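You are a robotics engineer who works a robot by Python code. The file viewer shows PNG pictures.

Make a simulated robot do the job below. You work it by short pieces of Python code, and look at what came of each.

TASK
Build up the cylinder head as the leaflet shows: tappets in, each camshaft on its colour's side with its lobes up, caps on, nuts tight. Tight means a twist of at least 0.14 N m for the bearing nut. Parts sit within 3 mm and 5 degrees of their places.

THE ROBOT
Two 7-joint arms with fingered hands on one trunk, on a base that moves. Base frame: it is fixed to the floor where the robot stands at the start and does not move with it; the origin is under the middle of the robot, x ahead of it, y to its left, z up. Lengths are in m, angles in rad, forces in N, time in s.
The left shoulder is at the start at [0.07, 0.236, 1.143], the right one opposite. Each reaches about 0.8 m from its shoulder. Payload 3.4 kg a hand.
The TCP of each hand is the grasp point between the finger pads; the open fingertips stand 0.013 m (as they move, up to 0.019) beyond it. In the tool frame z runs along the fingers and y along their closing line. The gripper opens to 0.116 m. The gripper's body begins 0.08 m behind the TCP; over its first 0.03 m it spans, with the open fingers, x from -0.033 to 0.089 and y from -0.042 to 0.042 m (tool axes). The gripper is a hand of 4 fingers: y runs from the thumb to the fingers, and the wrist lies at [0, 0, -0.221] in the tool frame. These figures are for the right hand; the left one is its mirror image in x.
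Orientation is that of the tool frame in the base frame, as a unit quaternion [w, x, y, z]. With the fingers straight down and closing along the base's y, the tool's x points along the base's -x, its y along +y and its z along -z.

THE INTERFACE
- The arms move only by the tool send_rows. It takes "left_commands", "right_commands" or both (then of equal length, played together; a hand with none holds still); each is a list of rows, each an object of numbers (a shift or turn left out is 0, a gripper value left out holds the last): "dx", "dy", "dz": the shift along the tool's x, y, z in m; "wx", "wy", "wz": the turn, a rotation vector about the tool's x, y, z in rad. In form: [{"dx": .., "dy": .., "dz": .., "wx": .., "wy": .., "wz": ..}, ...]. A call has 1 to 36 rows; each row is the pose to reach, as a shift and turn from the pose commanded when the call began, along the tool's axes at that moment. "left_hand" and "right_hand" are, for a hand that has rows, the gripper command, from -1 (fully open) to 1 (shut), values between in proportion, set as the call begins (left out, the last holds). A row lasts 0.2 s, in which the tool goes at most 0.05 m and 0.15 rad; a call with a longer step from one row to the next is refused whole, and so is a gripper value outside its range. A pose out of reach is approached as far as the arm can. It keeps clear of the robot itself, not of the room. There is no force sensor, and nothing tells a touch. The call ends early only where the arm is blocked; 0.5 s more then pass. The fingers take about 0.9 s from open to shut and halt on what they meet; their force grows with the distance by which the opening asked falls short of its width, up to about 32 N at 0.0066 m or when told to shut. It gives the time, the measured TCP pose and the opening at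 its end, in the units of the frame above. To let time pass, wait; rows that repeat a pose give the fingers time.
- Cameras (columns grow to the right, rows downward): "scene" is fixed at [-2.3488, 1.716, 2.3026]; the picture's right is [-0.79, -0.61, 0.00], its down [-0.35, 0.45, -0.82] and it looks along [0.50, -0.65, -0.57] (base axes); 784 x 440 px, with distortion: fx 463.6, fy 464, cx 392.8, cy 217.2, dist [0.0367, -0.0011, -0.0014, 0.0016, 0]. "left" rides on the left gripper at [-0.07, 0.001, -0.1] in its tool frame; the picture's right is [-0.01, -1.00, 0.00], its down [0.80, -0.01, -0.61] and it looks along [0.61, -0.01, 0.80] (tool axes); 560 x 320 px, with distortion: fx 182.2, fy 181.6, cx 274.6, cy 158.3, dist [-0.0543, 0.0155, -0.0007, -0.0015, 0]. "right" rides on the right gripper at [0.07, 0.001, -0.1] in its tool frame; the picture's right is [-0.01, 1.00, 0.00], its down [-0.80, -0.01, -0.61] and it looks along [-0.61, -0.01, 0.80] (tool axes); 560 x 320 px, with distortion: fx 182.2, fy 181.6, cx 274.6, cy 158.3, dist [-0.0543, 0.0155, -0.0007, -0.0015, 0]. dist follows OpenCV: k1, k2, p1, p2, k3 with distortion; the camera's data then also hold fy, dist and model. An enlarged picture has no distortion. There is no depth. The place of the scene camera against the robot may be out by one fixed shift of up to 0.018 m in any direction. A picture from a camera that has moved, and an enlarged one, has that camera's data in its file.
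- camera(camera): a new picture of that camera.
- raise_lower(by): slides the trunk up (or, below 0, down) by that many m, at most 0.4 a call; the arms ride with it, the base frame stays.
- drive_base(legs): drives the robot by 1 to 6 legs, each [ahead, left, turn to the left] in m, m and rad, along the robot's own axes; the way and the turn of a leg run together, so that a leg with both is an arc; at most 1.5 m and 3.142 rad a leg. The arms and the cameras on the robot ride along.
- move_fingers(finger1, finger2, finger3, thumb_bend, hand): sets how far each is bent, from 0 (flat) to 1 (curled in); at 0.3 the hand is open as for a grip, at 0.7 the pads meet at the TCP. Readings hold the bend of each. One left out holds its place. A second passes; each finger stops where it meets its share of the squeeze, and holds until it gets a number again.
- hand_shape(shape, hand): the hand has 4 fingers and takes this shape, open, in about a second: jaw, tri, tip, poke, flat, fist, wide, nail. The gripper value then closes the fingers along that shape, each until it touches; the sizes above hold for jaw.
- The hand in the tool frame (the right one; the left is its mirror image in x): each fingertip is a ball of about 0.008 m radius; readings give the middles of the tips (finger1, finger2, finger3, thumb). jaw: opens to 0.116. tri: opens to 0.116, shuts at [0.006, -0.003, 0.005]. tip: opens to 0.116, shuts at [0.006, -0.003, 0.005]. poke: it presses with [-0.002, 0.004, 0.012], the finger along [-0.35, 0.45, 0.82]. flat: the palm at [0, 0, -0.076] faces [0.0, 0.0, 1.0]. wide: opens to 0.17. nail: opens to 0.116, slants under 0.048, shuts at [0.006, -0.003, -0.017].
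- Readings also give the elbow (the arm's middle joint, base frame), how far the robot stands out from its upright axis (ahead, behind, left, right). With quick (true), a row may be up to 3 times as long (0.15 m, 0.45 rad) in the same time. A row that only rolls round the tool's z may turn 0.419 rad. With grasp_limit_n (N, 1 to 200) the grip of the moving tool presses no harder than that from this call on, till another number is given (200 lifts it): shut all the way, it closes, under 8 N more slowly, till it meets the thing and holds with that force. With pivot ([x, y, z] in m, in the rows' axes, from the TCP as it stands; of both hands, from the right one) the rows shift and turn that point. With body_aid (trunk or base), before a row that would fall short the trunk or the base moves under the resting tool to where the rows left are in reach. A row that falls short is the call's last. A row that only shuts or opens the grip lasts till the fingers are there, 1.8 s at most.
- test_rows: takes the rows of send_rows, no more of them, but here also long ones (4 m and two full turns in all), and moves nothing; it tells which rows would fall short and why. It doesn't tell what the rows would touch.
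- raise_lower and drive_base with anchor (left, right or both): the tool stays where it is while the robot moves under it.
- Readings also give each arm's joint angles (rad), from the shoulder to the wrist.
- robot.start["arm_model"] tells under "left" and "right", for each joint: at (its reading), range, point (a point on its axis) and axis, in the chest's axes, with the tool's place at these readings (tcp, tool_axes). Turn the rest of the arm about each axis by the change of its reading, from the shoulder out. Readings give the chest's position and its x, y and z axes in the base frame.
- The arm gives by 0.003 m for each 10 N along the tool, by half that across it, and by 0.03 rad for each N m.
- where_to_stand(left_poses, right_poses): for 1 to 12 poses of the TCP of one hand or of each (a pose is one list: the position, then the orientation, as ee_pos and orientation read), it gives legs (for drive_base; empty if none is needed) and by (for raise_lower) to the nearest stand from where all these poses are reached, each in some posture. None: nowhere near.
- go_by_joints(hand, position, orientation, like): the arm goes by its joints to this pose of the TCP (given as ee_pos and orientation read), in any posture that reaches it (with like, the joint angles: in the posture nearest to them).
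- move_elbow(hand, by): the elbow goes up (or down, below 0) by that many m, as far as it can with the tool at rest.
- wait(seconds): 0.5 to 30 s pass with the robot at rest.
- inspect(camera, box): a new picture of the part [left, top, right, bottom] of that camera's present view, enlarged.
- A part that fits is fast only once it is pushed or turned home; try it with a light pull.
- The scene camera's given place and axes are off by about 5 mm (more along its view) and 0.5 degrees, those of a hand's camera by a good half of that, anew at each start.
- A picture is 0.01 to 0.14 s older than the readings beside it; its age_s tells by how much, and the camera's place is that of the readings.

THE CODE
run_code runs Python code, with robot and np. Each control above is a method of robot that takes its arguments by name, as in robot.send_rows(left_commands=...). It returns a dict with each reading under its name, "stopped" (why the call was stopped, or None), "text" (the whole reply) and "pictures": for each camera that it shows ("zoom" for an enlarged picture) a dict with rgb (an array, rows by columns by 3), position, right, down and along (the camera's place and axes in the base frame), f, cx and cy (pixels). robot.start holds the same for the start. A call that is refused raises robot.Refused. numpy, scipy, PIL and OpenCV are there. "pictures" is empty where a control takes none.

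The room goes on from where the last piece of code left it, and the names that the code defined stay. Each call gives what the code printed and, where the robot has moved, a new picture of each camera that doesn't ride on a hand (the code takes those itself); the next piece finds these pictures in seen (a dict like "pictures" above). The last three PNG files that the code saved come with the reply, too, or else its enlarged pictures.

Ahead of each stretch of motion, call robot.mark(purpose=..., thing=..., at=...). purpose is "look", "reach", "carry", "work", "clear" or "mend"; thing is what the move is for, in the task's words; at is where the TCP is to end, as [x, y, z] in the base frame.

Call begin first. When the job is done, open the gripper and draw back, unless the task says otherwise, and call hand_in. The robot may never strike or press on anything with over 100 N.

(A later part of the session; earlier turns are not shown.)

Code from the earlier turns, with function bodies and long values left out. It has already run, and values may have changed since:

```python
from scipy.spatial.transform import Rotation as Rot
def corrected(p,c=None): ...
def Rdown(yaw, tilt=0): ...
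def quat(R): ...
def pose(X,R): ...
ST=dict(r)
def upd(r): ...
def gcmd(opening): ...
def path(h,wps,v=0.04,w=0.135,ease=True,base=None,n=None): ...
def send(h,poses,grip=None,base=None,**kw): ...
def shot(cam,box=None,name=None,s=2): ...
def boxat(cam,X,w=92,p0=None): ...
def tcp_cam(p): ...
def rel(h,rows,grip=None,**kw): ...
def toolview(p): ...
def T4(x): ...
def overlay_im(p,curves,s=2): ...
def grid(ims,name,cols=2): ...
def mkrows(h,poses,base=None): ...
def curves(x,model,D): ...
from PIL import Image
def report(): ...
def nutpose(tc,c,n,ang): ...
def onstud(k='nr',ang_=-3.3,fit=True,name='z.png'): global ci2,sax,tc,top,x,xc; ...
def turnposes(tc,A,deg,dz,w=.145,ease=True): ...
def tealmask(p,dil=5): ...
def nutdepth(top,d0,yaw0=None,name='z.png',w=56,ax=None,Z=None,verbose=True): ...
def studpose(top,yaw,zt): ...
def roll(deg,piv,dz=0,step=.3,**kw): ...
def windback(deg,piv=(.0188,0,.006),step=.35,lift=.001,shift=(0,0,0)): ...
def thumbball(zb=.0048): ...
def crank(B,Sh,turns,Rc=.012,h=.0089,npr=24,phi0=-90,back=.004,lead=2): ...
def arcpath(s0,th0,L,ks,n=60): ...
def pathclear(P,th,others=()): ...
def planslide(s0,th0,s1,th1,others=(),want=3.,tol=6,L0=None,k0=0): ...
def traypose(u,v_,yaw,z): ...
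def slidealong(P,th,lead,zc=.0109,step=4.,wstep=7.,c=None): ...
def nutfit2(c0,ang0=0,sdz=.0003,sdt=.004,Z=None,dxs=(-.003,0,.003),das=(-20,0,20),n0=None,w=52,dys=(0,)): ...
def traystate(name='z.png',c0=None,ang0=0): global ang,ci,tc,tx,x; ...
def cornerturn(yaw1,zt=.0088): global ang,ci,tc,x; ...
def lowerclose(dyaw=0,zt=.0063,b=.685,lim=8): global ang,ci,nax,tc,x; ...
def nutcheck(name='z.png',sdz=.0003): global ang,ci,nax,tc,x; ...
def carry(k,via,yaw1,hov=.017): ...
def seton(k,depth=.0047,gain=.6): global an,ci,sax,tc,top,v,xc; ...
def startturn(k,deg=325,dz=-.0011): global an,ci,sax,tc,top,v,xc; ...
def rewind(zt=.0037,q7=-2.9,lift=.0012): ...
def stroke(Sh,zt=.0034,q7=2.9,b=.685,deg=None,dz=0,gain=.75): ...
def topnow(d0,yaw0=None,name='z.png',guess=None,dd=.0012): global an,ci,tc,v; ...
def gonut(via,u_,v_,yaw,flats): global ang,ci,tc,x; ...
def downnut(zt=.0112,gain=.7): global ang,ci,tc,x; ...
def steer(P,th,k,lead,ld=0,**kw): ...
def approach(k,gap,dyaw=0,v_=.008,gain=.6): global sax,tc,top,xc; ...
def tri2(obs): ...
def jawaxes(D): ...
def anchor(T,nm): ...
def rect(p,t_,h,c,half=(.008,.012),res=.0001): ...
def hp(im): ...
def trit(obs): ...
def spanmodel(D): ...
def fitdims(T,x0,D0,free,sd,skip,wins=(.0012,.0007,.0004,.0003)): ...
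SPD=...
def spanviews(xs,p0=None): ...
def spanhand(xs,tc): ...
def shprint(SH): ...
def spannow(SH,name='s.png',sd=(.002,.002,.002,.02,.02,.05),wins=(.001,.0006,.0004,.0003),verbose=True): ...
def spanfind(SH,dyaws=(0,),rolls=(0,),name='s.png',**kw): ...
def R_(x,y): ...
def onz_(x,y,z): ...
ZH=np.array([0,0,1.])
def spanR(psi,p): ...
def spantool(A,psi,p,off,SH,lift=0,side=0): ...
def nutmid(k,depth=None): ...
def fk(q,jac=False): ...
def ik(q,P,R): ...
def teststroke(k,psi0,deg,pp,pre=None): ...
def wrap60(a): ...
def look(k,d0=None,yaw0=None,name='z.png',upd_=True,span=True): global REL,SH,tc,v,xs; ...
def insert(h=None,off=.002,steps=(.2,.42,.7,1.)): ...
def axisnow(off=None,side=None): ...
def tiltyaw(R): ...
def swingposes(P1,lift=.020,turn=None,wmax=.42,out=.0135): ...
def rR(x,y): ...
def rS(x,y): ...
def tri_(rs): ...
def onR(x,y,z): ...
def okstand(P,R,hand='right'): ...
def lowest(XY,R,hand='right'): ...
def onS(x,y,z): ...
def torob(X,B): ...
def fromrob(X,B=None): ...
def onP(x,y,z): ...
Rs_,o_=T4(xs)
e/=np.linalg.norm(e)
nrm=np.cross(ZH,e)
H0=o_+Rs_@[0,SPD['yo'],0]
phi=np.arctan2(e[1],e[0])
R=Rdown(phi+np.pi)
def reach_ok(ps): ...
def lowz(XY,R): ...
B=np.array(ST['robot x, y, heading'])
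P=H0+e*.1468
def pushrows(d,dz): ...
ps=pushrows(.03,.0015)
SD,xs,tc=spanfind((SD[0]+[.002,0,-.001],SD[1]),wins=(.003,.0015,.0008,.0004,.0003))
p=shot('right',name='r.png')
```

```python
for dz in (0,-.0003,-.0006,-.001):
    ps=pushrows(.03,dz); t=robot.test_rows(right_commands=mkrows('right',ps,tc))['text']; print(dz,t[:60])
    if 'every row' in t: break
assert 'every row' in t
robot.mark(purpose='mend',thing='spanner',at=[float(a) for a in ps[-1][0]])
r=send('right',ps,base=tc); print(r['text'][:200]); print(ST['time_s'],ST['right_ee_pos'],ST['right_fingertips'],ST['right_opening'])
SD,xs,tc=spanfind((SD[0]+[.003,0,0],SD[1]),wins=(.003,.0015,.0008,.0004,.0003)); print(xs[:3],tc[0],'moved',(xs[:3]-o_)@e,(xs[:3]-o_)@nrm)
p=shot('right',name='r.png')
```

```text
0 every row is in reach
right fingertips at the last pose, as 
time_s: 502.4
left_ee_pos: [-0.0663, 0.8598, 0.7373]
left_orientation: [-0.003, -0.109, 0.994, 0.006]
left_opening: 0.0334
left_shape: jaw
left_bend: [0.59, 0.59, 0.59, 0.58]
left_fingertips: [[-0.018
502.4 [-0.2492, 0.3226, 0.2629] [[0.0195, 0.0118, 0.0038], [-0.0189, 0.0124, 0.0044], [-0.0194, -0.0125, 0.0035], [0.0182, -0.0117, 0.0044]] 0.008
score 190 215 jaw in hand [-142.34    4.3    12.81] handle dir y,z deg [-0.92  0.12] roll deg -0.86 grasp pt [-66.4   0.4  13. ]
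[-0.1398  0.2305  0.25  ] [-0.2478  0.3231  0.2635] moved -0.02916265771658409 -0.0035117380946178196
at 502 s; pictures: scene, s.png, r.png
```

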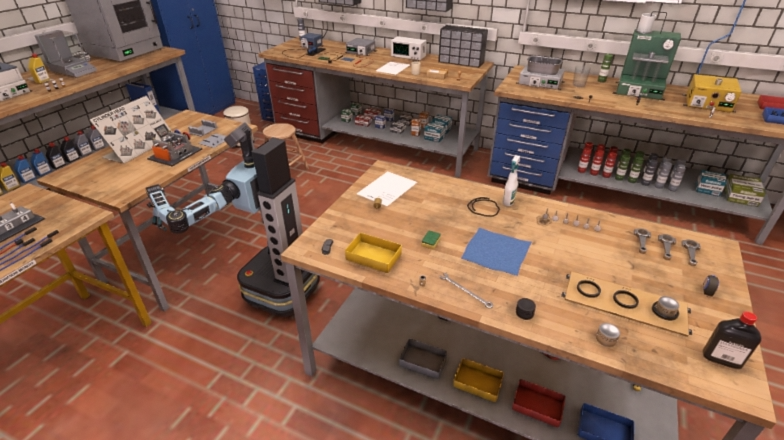

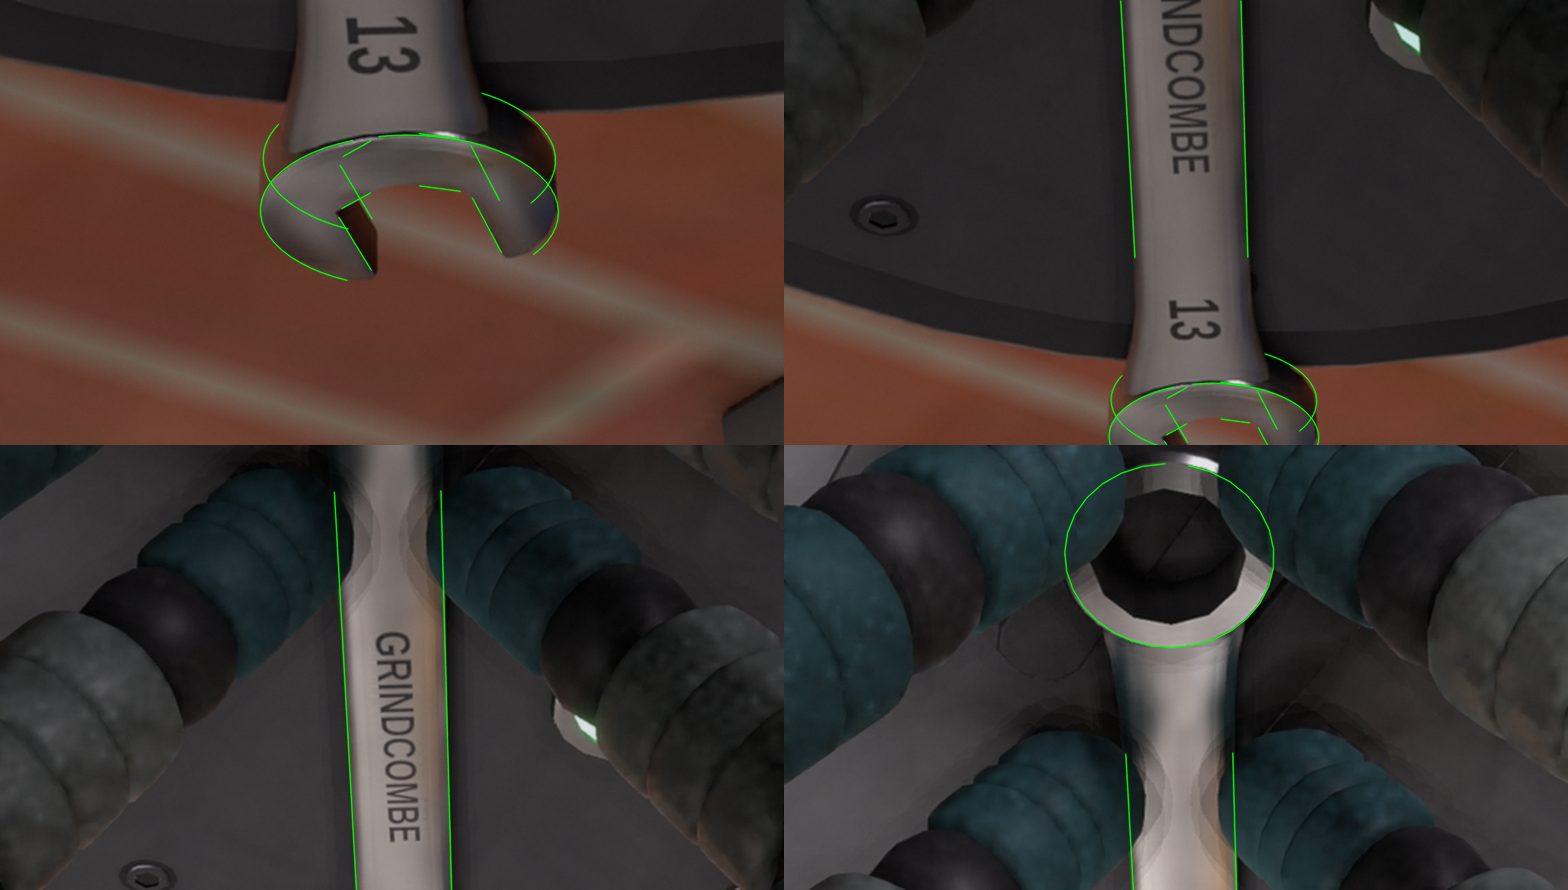

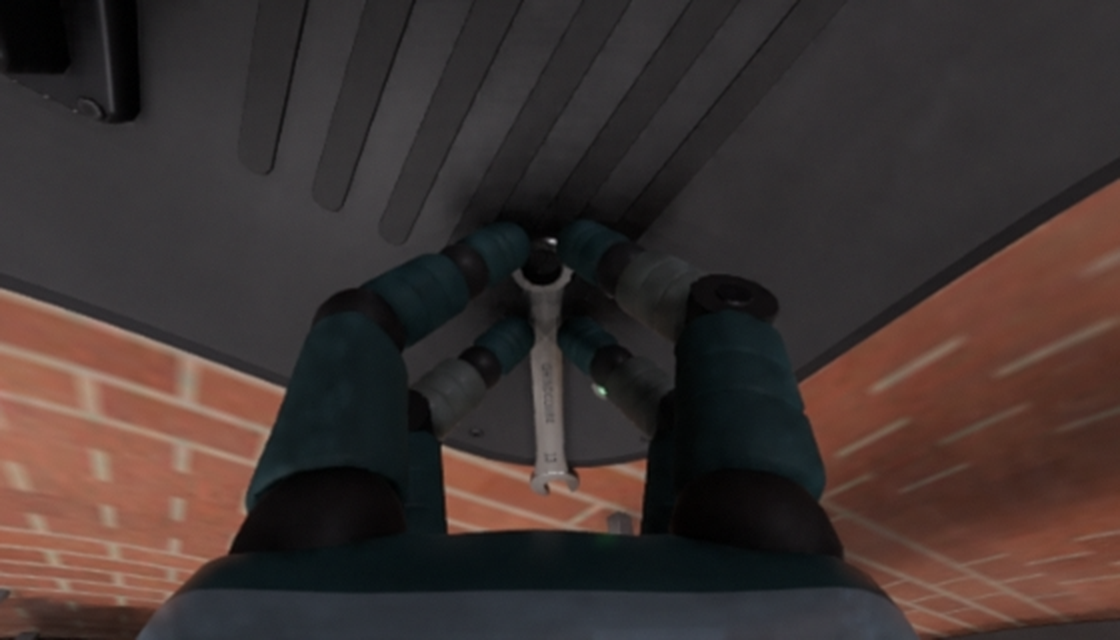

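```python
for dz in (0,-.0003,-.0006,-.001):
    ps=pushrows(.035,dz); t=robot.test_rows(right_commands=mkrows('right',ps,tc))['text']; print(dz,t[:60])
    if 'every row' in t: break
assert 'every row' in t
robot.mark(purpose='mend',thing='spanner',at=[float(a) for a in ps[-1][0]])
r=send('right',ps,base=tc); print(ST['time_s'],ST['right_ee_pos'],ST['right_fingertips'],ST['right_opening'])
SD,xs,tc=spanfind(SD,dyaws=(0,-1.5,1.5),wins=(.003,.0015,.0008,.0004,.0003)); print(xs[:3],np.degrees(xs[3:]),tc[0],'moved',(xs[:3]-o_)@e,(xs[:3]-o_)@nrm)
p=shot('right',name='r.png')
```

```text
0 every row is in reach
right fingertips at the last pose, as 
504.0 [-0.2217, 0.2995, 0.2636] [[0.0192, 0.0115, 0.005], [-0.0189, 0.0124, 0.0044], [-0.0194, -0.0125, 0.0035], [0.0182, -0.0117, 0.0044]] 0.0081
score 183 212 jaw in hand [-140.98    9.56   14.14] handle dir y,z deg [-2.8  -0.56] roll deg -1.07 grasp pt [-65.2   3.1  13.4]
[-0.112   0.212   0.2477] [140.6142  -1.1347  -0.9428] [-0.2228  0.2995  0.2627] moved -0.06215365484989696 -0.008525898254622551
at 504 s; pictures: scene, s.png, r.png
```

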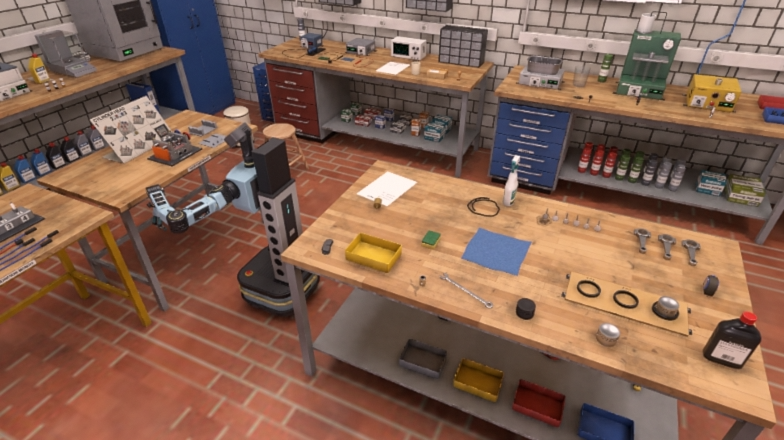

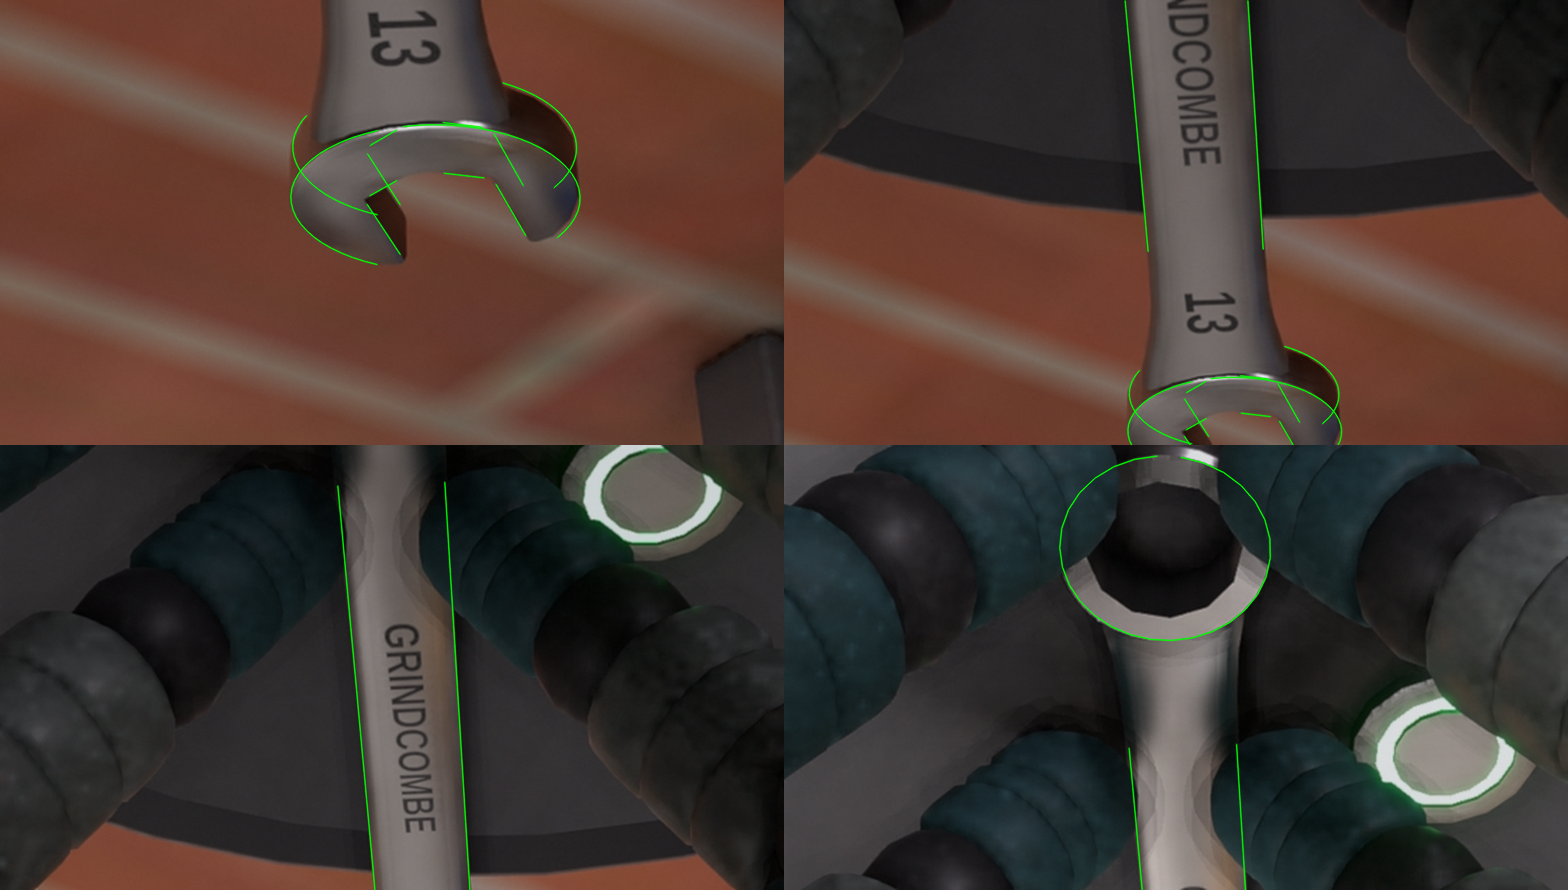

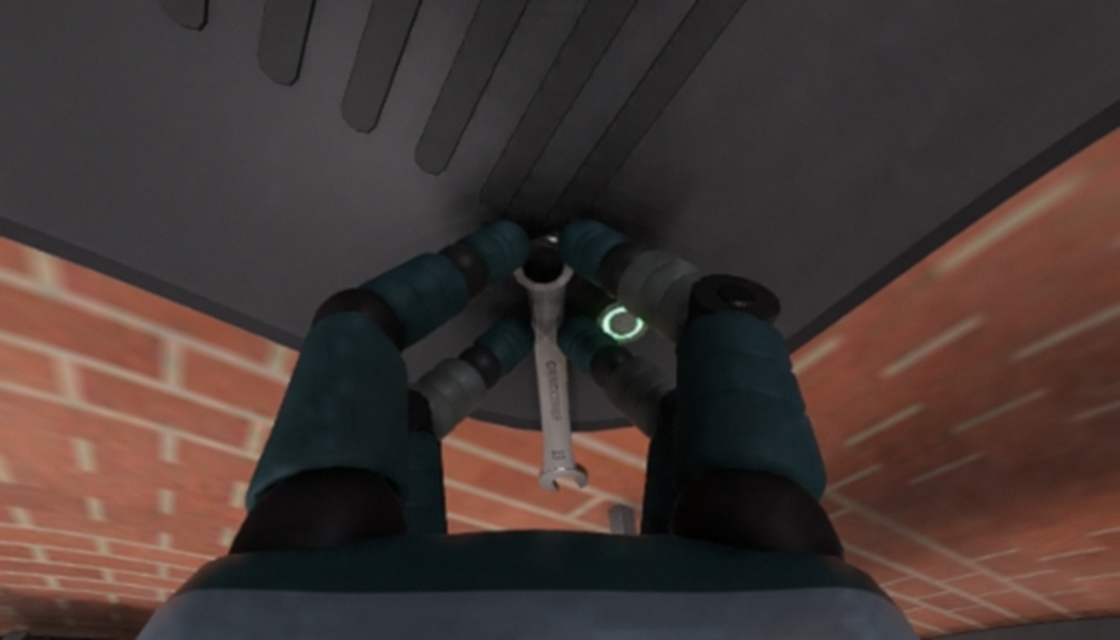

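```python
XD=xs.copy(); Rs2,o2=T4(XD); e2=Rs2[:,0].copy(); e2[2]=0; e2/=np.linalg.norm(e2)
def sidepose(s,up,pin=np.array([.006,-.003,.005]),back=0,yaw=0):
    z=Rot.from_euler('z',yaw).as_matrix()@e2; y=ZH*up; R=np.c_[np.cross(y,z),y,z]; X=o2+Rs2@[s,SPD['yo'],0]
    return X-R@pin-z*back,R
for up in (1,-1):
    for s in (.012,.016,.020,.024,.028):
        P,R=sidepose(s,up,pin=np.array([.019,0,.005])); print(up,s,robot.where_to_stand(right_poses=[pose(P,R)])['text'].replace('\n',' '))
B=np.array(ST['robot x, y, heading']); print(torob(o2,B),ST['chest position'],ST['trunk travel left (down, up)'])
c0=list(ST['chest position'])
for by in (-.15,-.25,-.35):
  ST['chest position']=[c0[0],c0[1],c0[2]+by]
  for up in (1,-1):
    q=np.array(ST['right_joint angles']); b=fk(q)
    for P in path('right',[(b[0]+[.05,-.12,.12-by],b[1]),sidepose(.02,up,back=.08),sidepose(.02,up)],base=b): q=ik(q,*P)
    print(by,up,np.round(q,2),np.round(torob(fk(q,True)[3][3],B),2),np.round(np.linalg.norm(fk(q)[0]-P[0]),4))
ST['chest position']=c0
```

```text
1 0.012 legs: [] by: -0.4
1 0.016 legs: [] by: -0.4
1 0.02 legs: [] by: -0.4
1 0.024 legs: [[0.0, 0.075, 0.0]] by: -0.4
1 0.028 legs: [[-0.075, 0.0, 0.0]] by: -0.4
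-1 0.012 legs: [] by: -0.4
-1 0.016 legs: [] by: -0.4
-1 0.02 legs: [] by: -0.4
-1 0.024 legs: [[0.0, 0.075, 0.0]] by: -0.4
-1 0.028 legs: [[-0.075, 0.0, 0.0]] by: -0.4
[ 0.186  -0.2299  0.2477] [-0.3463, 0.3958, 0.927] [-0.434, 0.506]
-0.15 1 [ -8.98   9.16  -1.38  -6.27   5.43 -14.62   3.34] [ 0.17 -0.33  0.54] 0.0265
-0.15 -1 [-27.87   9.18 -30.33 -25.2   21.84   4.21  44.13] [ 0.16 -0.27  0.52] 0.0333
-0.25 1 [ 1.02  0.74 -2.5   1.13  0.01  1.6  -6.06] [ 0.24 -0.4   0.55] 0.0
-0.25 -1 [ 0.97  0.75 -2.47  1.11 -0.02  1.6  -2.93] [ 0.23 -0.41  0.54] 0.0
-0.35 1 [ 2.89  2.91 -2.85  1.62 -1.44  2.49 -4.91] [ 0.03 -0.3   0.31] 0.0
-0.35 -1 [ 2.85  2.27 -3.4   1.61 -0.98  1.96 -2.06] [ 0.04 -0.44  0.4 ] 0.0
at 504 s; pictures: scene
```

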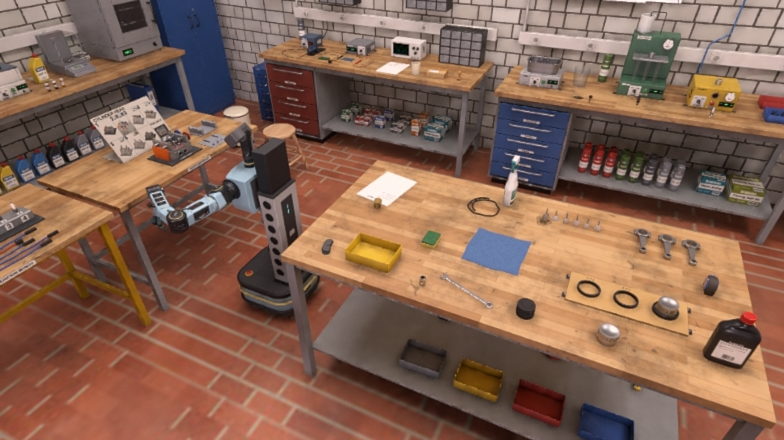

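```python
BY=-.27
Pg,Rg=sidepose(.018,1,back=.05); Pg=Pg+[0,0,-BY]
qt=ik([1.0,.74,-2.4,1.2,0,1.6,.22],Pg,Rg); print(np.round(qt,2),torob(fk(qt,True)[3][3],B))
q0=np.array(ST['right_joint angles']); b=fk(q0); qa=ik(q0,b[0]+[0,0,.05],b[1])
JP=[fk(qa+(qt-qa)*s) for s in np.linspace(0,1,21)]
for P,R in JP[::2]: print(np.round(torob(P,B),3),np.round(Rot.from_euler('z',-B[2]).as_matrix()@R[:,2],2))
print(sum(Rot.from_matrix(a[1].T@b_[1]).magnitude() for a,b_ in zip(JP[:-1],JP[1:])),Rot.from_matrix(JP[0][1].T@JP[-1][1]).magnitude())
```

```text
[ 1.04  0.78 -2.45  1.02 -0.04  1.75  0.27] [ 0.2339 -0.4133  0.804 ]
[ 0.097 -0.119  0.313] [ 0.  0. -1.]
[ 0.098 -0.199  0.303] [-0.11 -0.25 -0.96]
[ 0.09  -0.267  0.312] [-0.27 -0.45 -0.85]
[ 0.076 -0.317  0.335] [-0.46 -0.55 -0.7 ]
[ 0.06  -0.346  0.365] [-0.66 -0.54 -0.53]
[ 0.049 -0.352  0.398] [-0.83 -0.43 -0.37]
[ 0.049 -0.341  0.428] [-0.95 -0.22 -0.23]
[ 0.064 -0.318  0.454] [-0.99  0.04 -0.13]
[ 0.097 -0.291  0.476] [-0.94  0.32 -0.07]
[ 0.147 -0.268  0.497] [-0.81  0.58 -0.03]
[ 0.211 -0.257  0.521] [-0.61  0.8   0.  ]
4.297985205354397 2.1198915197264983
at 504 s; pictures: none, as the robot has not moved
```

```python
robot.mark(purpose='mend',thing='spanner',at=[float(a) for a in sidepose(.018,1,back=.05)[0]])
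rel('right',[(.001,0,-.004,0,0,0),(.002,0,-.02,0,0,0),(.002,0,-.045,0,0,0),(.002,0,-.06,0,0,0)])
SD=spanhand(XD,tcp_cam(shot('right'))); SD,xs,tc=spanfind(SD,wins=(.002,.001,.0005,.0003)); print(xs[:3],np.degrees(xs[3:]),XD[:3],np.degrees(XD[3:]))
assert np.linalg.norm(xs[:3]-XD[:3])<.004
r=upd(robot.go_by_joints(hand='right',position=[float(a) for a in Pg],orientation=quat(Rg),like=[float(a) for a in qt])); print(ST['time_s'],ST['right_joint angles'],ST['right_ee_pos'],Pg)
p=shot('right',name='r.png')
```

```text
score 189 229 jaw in hand [-144.57    9.81   72.94] handle dir y,z deg [-2.55 -0.65] roll deg -0.35 grasp pt [-68.8   3.7  72.1]
[-0.1112  0.2115  0.2479] [140.3168  -0.6448  -0.8965] [-0.112   0.212   0.2477] [140.6142  -1.1347  -0.9428]
509.3 [1.007, 0.833, -2.347, 1.049, -0.122, 1.738, 0.311] [-0.0804, 0.1906, 0.5201] [-0.0813  0.1911  0.5209]
at 509 s; pictures: scene, s.png, r.png
```

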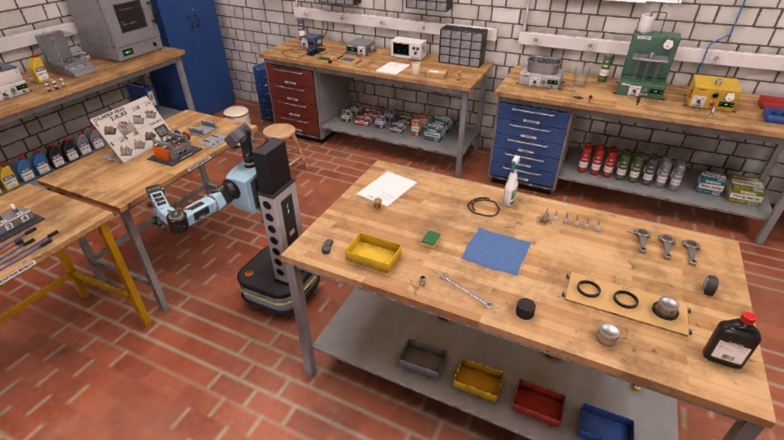

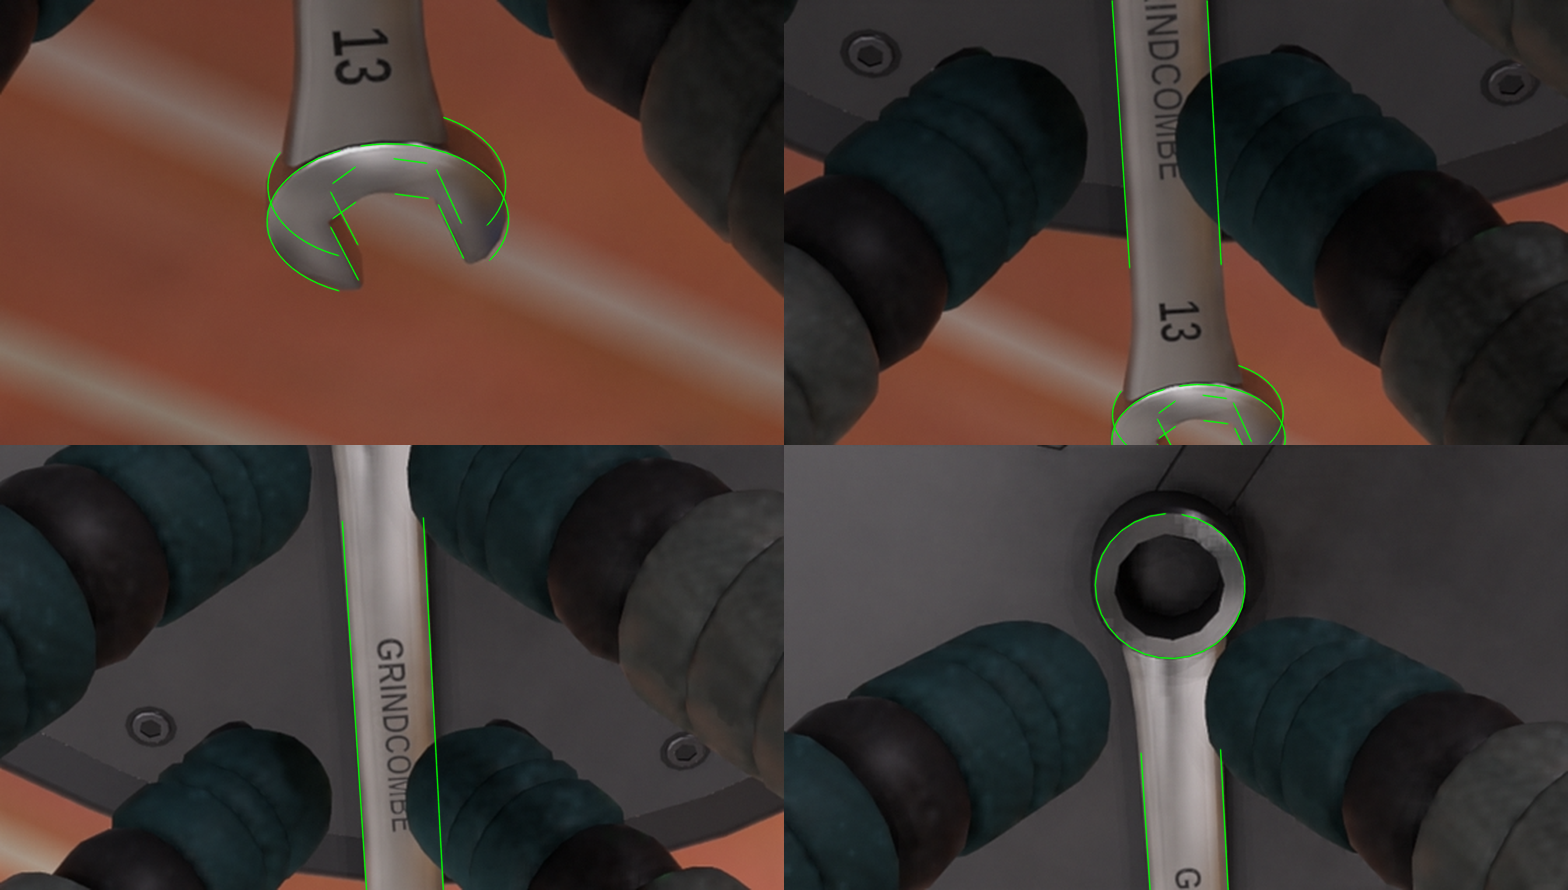

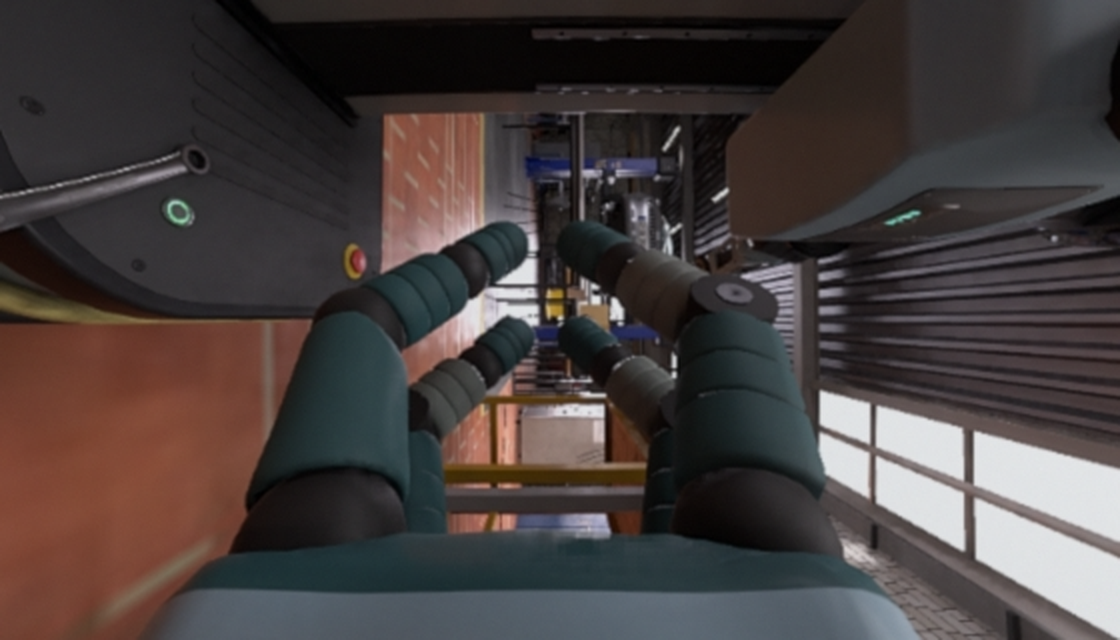

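```python
upd(robot.hand_shape(shape='tip',hand='right')); print(ST['right_fingertips'])
upd(robot.raise_lower(by=-.21)); print(ST['time_s'],ST['right_ee_pos'])
p=shot('right'); tc=tcp_cam(p)
Image.fromarray(overlay_im(p,curves(XD,spanmodel,SPD),2.5)).save('r.png')
```

```text
[[0.0187, 0.0642, 0.006], [-0.0192, 0.064, 0.0054], [-0.0183, -0.0635, 0.006], [0.0178, -0.0654, 0.0051]]
513.4 [-0.0818, 0.1902, 0.3123]
at 513 s; pictures: scene, r.png
```

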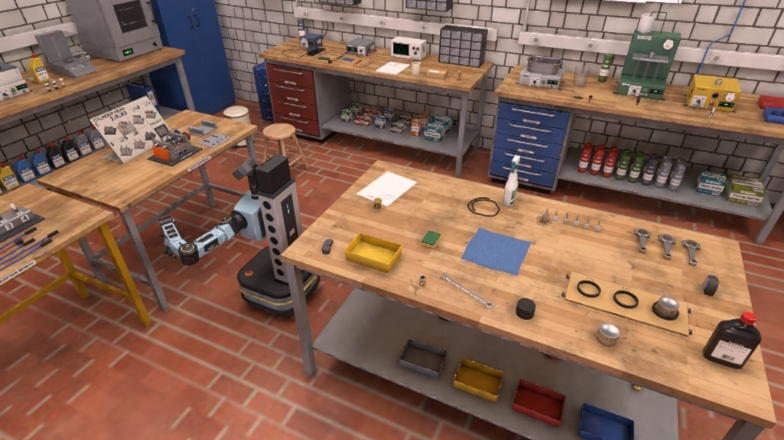

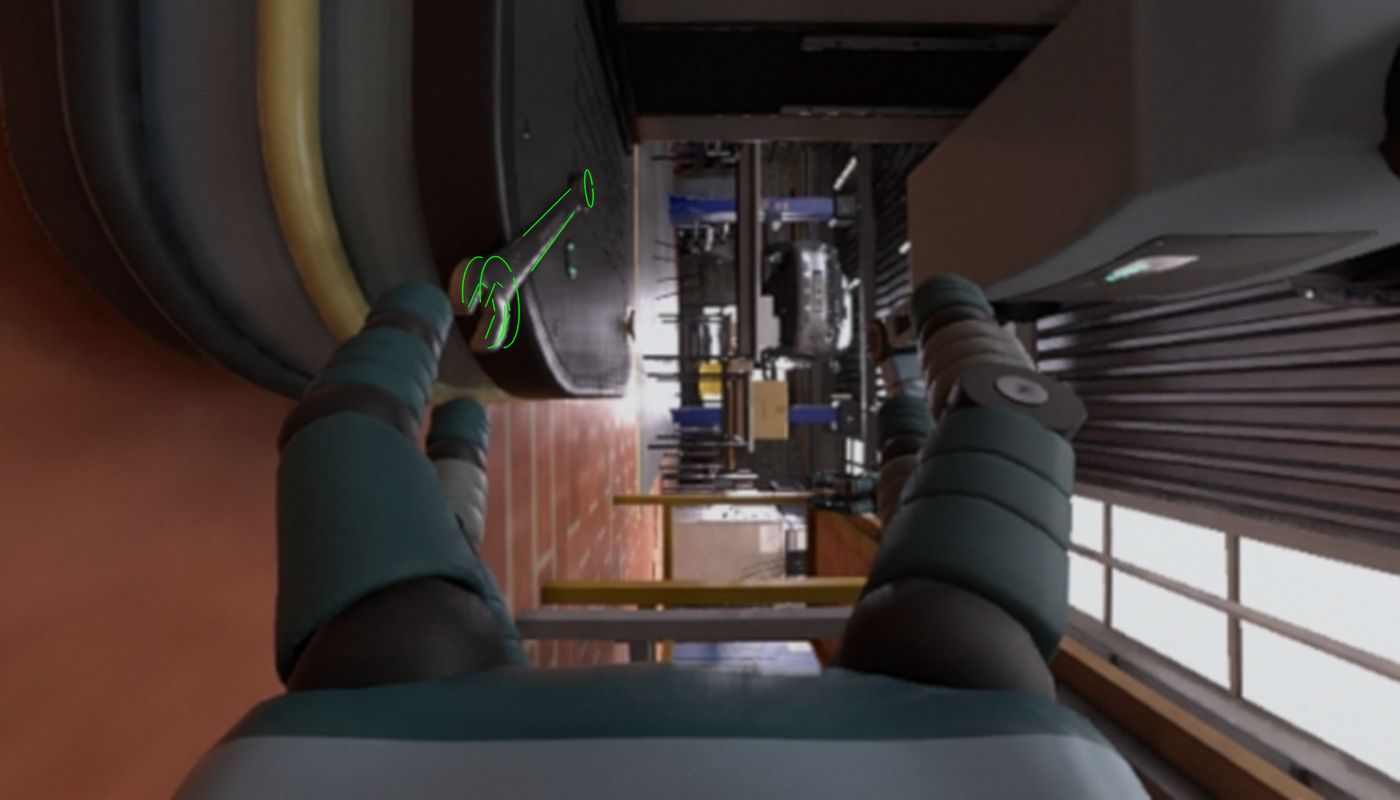

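```python
Z1=shot('right',boxat('right',o2,w=70)); Z2=shot('right',boxat('right',o2+Rs2@[.11,0,0],w=70))
res=[]
for dz in (0,-.002,-.004):
  for dn in (0,.002,-.002):
    x0=XD.copy(); x0[2]+=dz; x0[:3]+=np.cross(ZH,e2)*dn
    try: res.append(fitdims([Z1,Z2],x0,SPD,(),(.002,.002,.003,.005,.005,.005),('jawB','thrB'),wins=(.0015,.0008,.0005,.0003)))
    except Exception as ex: pass
res.sort(key=lambda r:-r[2])
for r in res[:4]: d=r[0][:3]-XD[:3]; print(round(r[2]),r[3],'along',round(d@e2*1000,1),'across',round(d@np.cross(ZH,e2)*1000,1),'z',round(d[2]*1000,1))
XE=res[0][0]
grid([overlay_im(z,curves(XE,spanmodel,SPD),1.4) for z in (Z1,Z2)]+[np.array(Image.fromarray(z['rgb']).resize((784,448),Image.LANCZOS)) for z in (Z1,Z2)],'s.png')
```

```text
83 122 along 0.9 across -1.7 z -4.8
71 117 along -1.0 across -1.0 z -3.7
69 104 along -0.3 across -0.7 z -3.5
67 105 along -0.3 across -0.6 z -3.5
at 513 s; pictures: s.png
```

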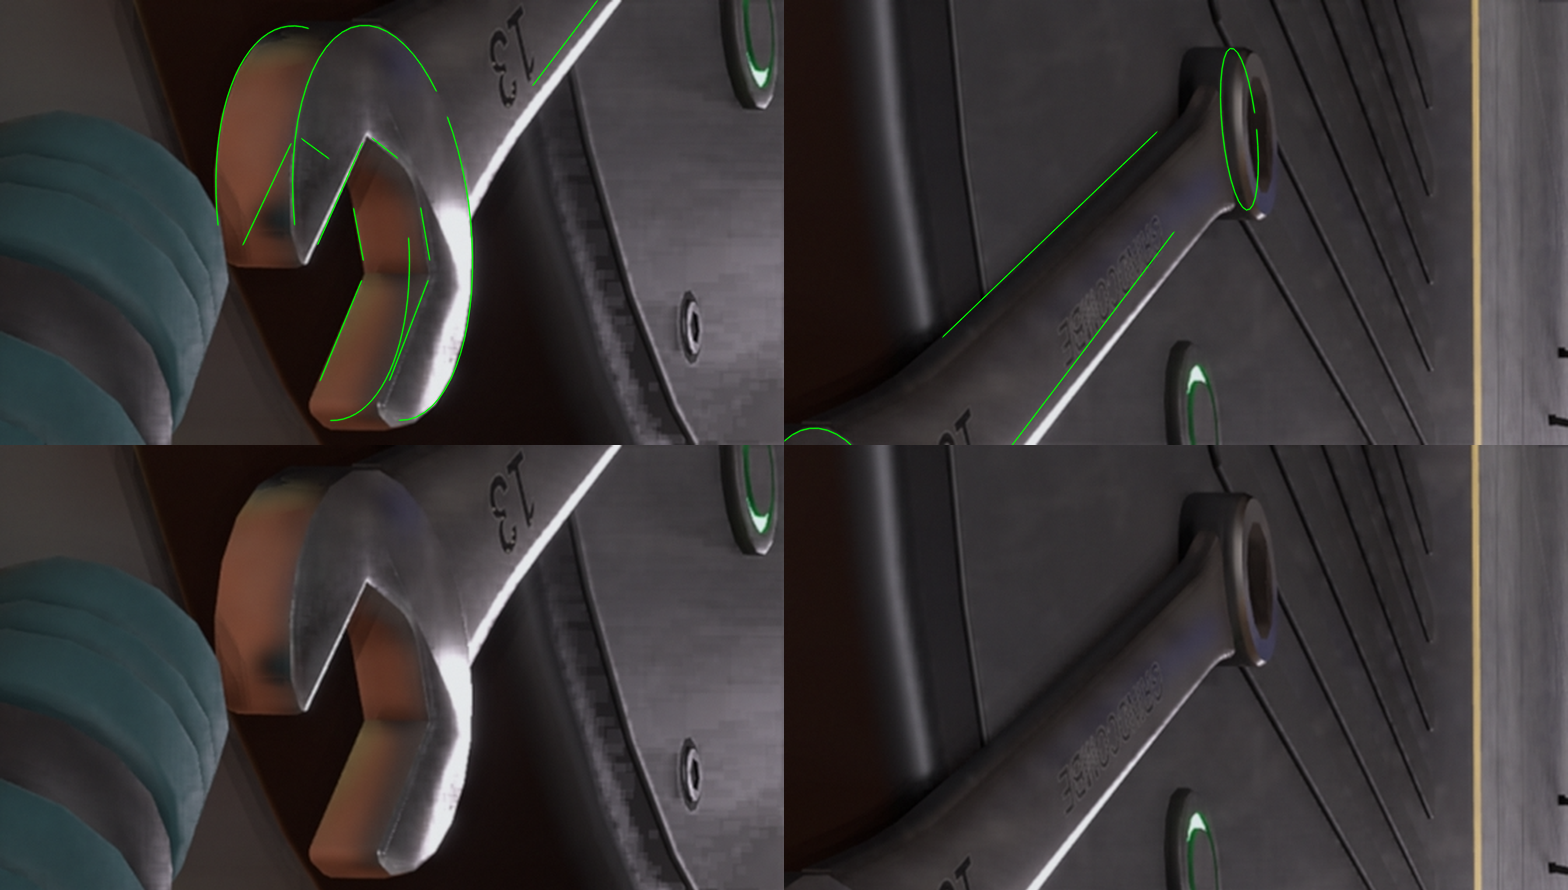

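```python
Rs2,o2=T4(XE); Rs2=T4(XD)[0]; PIN=np.array([.0188,0,.0045])
Pb,Rg=sidepose(.018,1,pin=PIN,back=.045); Pf,_=sidepose(.018,1,pin=PIN)
ps=path('right',[(Pb+[0,0,.004],Rg),(Pf-e2*.025,Rg),(Pf,Rg)],base=tc,v=.016)
t=robot.test_rows(right_commands=mkrows('right',ps,tc))['text']; print(len(ps),t[:300])
if 'every row' in t:
    robot.mark(purpose='mend',thing='spanner',at=[float(a) for a in Pf])
    send('right',ps,grip=gcmd(.026),base=tc); print(ST['time_s'],ST['right_joint angles'],ST['right_fingertips'])
    p=shot('right'); tc=tcp_cam(p); Z=shot('right',(215,80,335,148))
    grid([overlay_im(p,curves(XE,spanmodel,SPD),1.4),overlay_im(Z,curves(XE,spanmodel,SPD),1.4)],'r.png'); print(tc[1].T@(o2-tc[0]))
```

```text
9 every row is in reach
right fingertips at the last pose, as now bent (base frame): [[-0.128, 0.223, 0.309], [-0.104, 0.252, 0.31], [-0.104, 0.252, 0.178], [-0.128, 0.224, 0.177]]
515.8 [0.702, 0.6, -2.14, 0.717, -0.159, 1.749, 0.291] [[0.0195, 0.02, 0.0043], [-0.0189, 0.0201, 0.0035], [-0.0196, -0.0209, 0.0056], [0.0181, -0.0208, 0.004]]
[ 0.0163  0.0004 -0.0135]
at 516 s; pictures: scene, r.png
```

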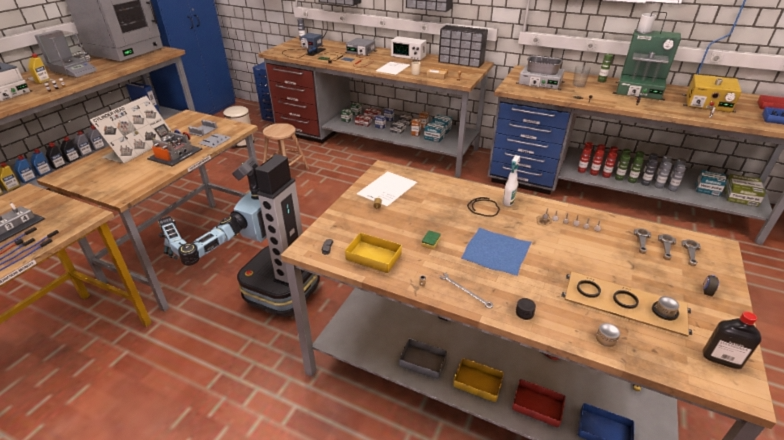

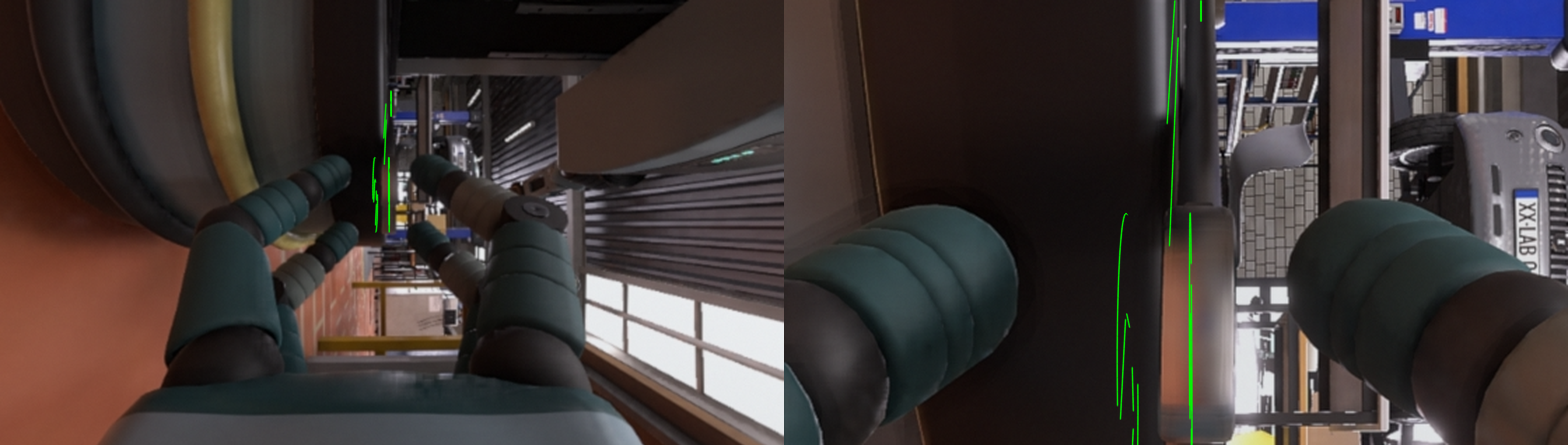

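```python
rel('right',[(0,.002,0,0,0,0),(0,.0034,0,0,0,0)])
a=shot('right',(215,80,335,148))['rgb']
rel('right',[(0,0,0,0,0,0)],grip=1.0,grasp_limit_n=200); print(ST['time_s'],ST['right_opening'],ST['right_bend'],ST['right_fingertips'])
b=shot('right',(215,80,335,148))['rgb']; c=shot('right',(195,10,355,101))['rgb']; d=shot('right')['rgb']
grid([a,b,c,d],'r.png')
```

```text
518.5 0.0009 [0.71, 0.72, 0.72, 0.75] [[0.0188, 0.0069, 0.0038], [-0.0187, 0.0051, 0.0037], [-0.0192, -0.0049, 0.0043], [0.0176, -0.0054, 0.0034]]
at 518 s; pictures: scene, r.png
```

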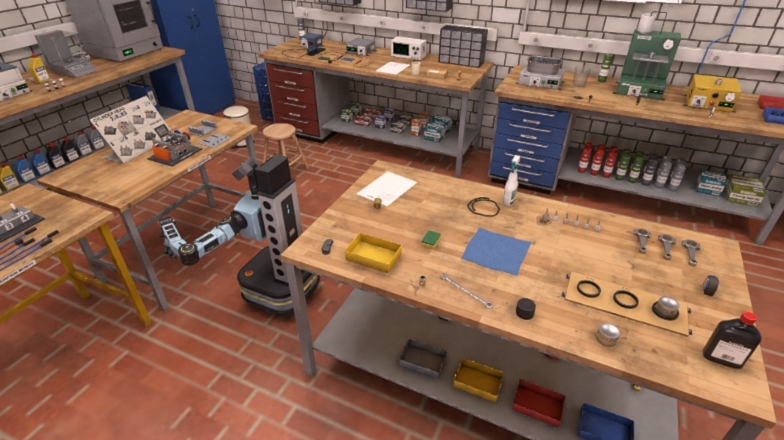

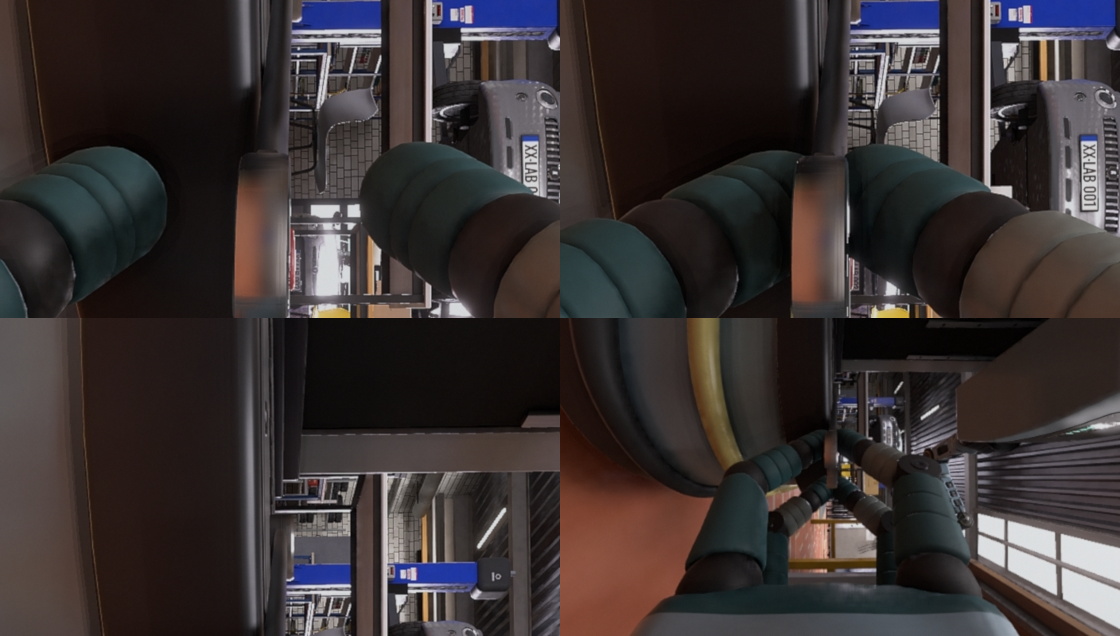

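```python
robot.mark(purpose='mend',thing='spanner',at=[float(a) for a in np.array(ST['right_ee_pos'])+[0,0,.03]])
rel('right',[(0,y,0,0,0,0) for y in (.002,.008,.016,.024,.03)]); print(ST['time_s'],ST['right_opening'],ST['right_bend'],ST['right_fingertips'])
b=shot('right',(215,80,335,148))['rgb']; c=shot('right',(195,30,355,121))['rgb']; d=shot('right')['rgb']; l=shot('left')['rgb']
grid([b,c,d,l],'r.png')
```

```text
519.9 0.0009 [0.7, 0.72, 0.72, 0.75] [[0.0188, 0.0069, 0.0038], [-0.0187, 0.0051, 0.0037], [-0.0192, -0.0049, 0.0043], [0.0176, -0.0054, 0.0034]]
at 520 s; pictures: scene, r.png
```

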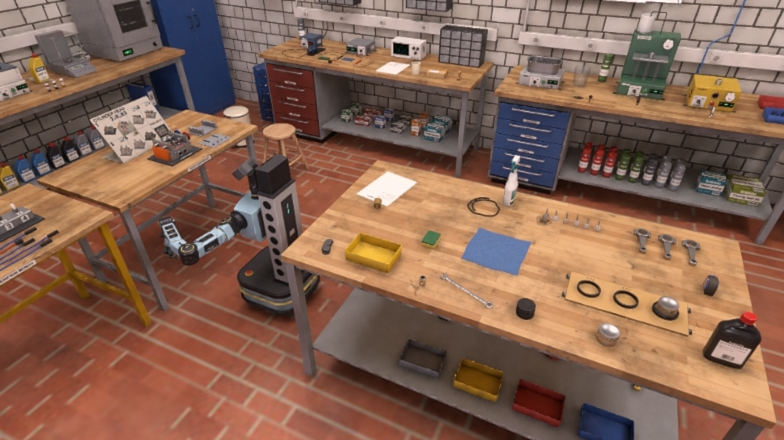

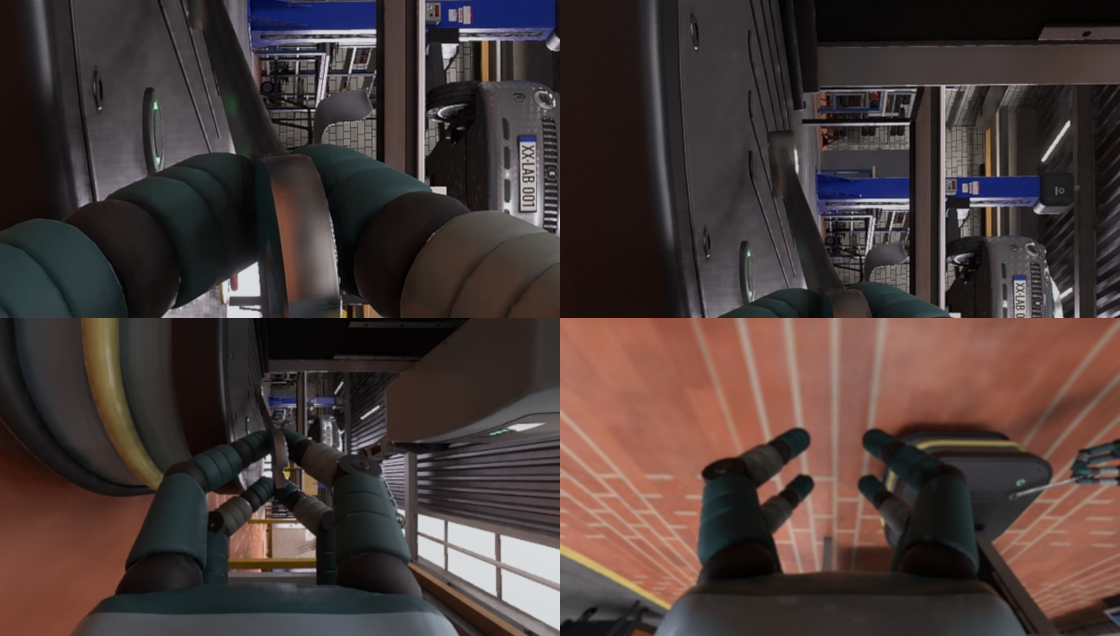

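```python
Z=shot('left',(440,125,560,194),name='l.png',s=2)
Zr=shot('right',(215,50,305,101),name='r.png',s=2); q=toolview(Zr); print(Zr['rgb'].shape)
```

```text
(318, 560, 3)
at 520 s; pictures: l.png, r.png
```

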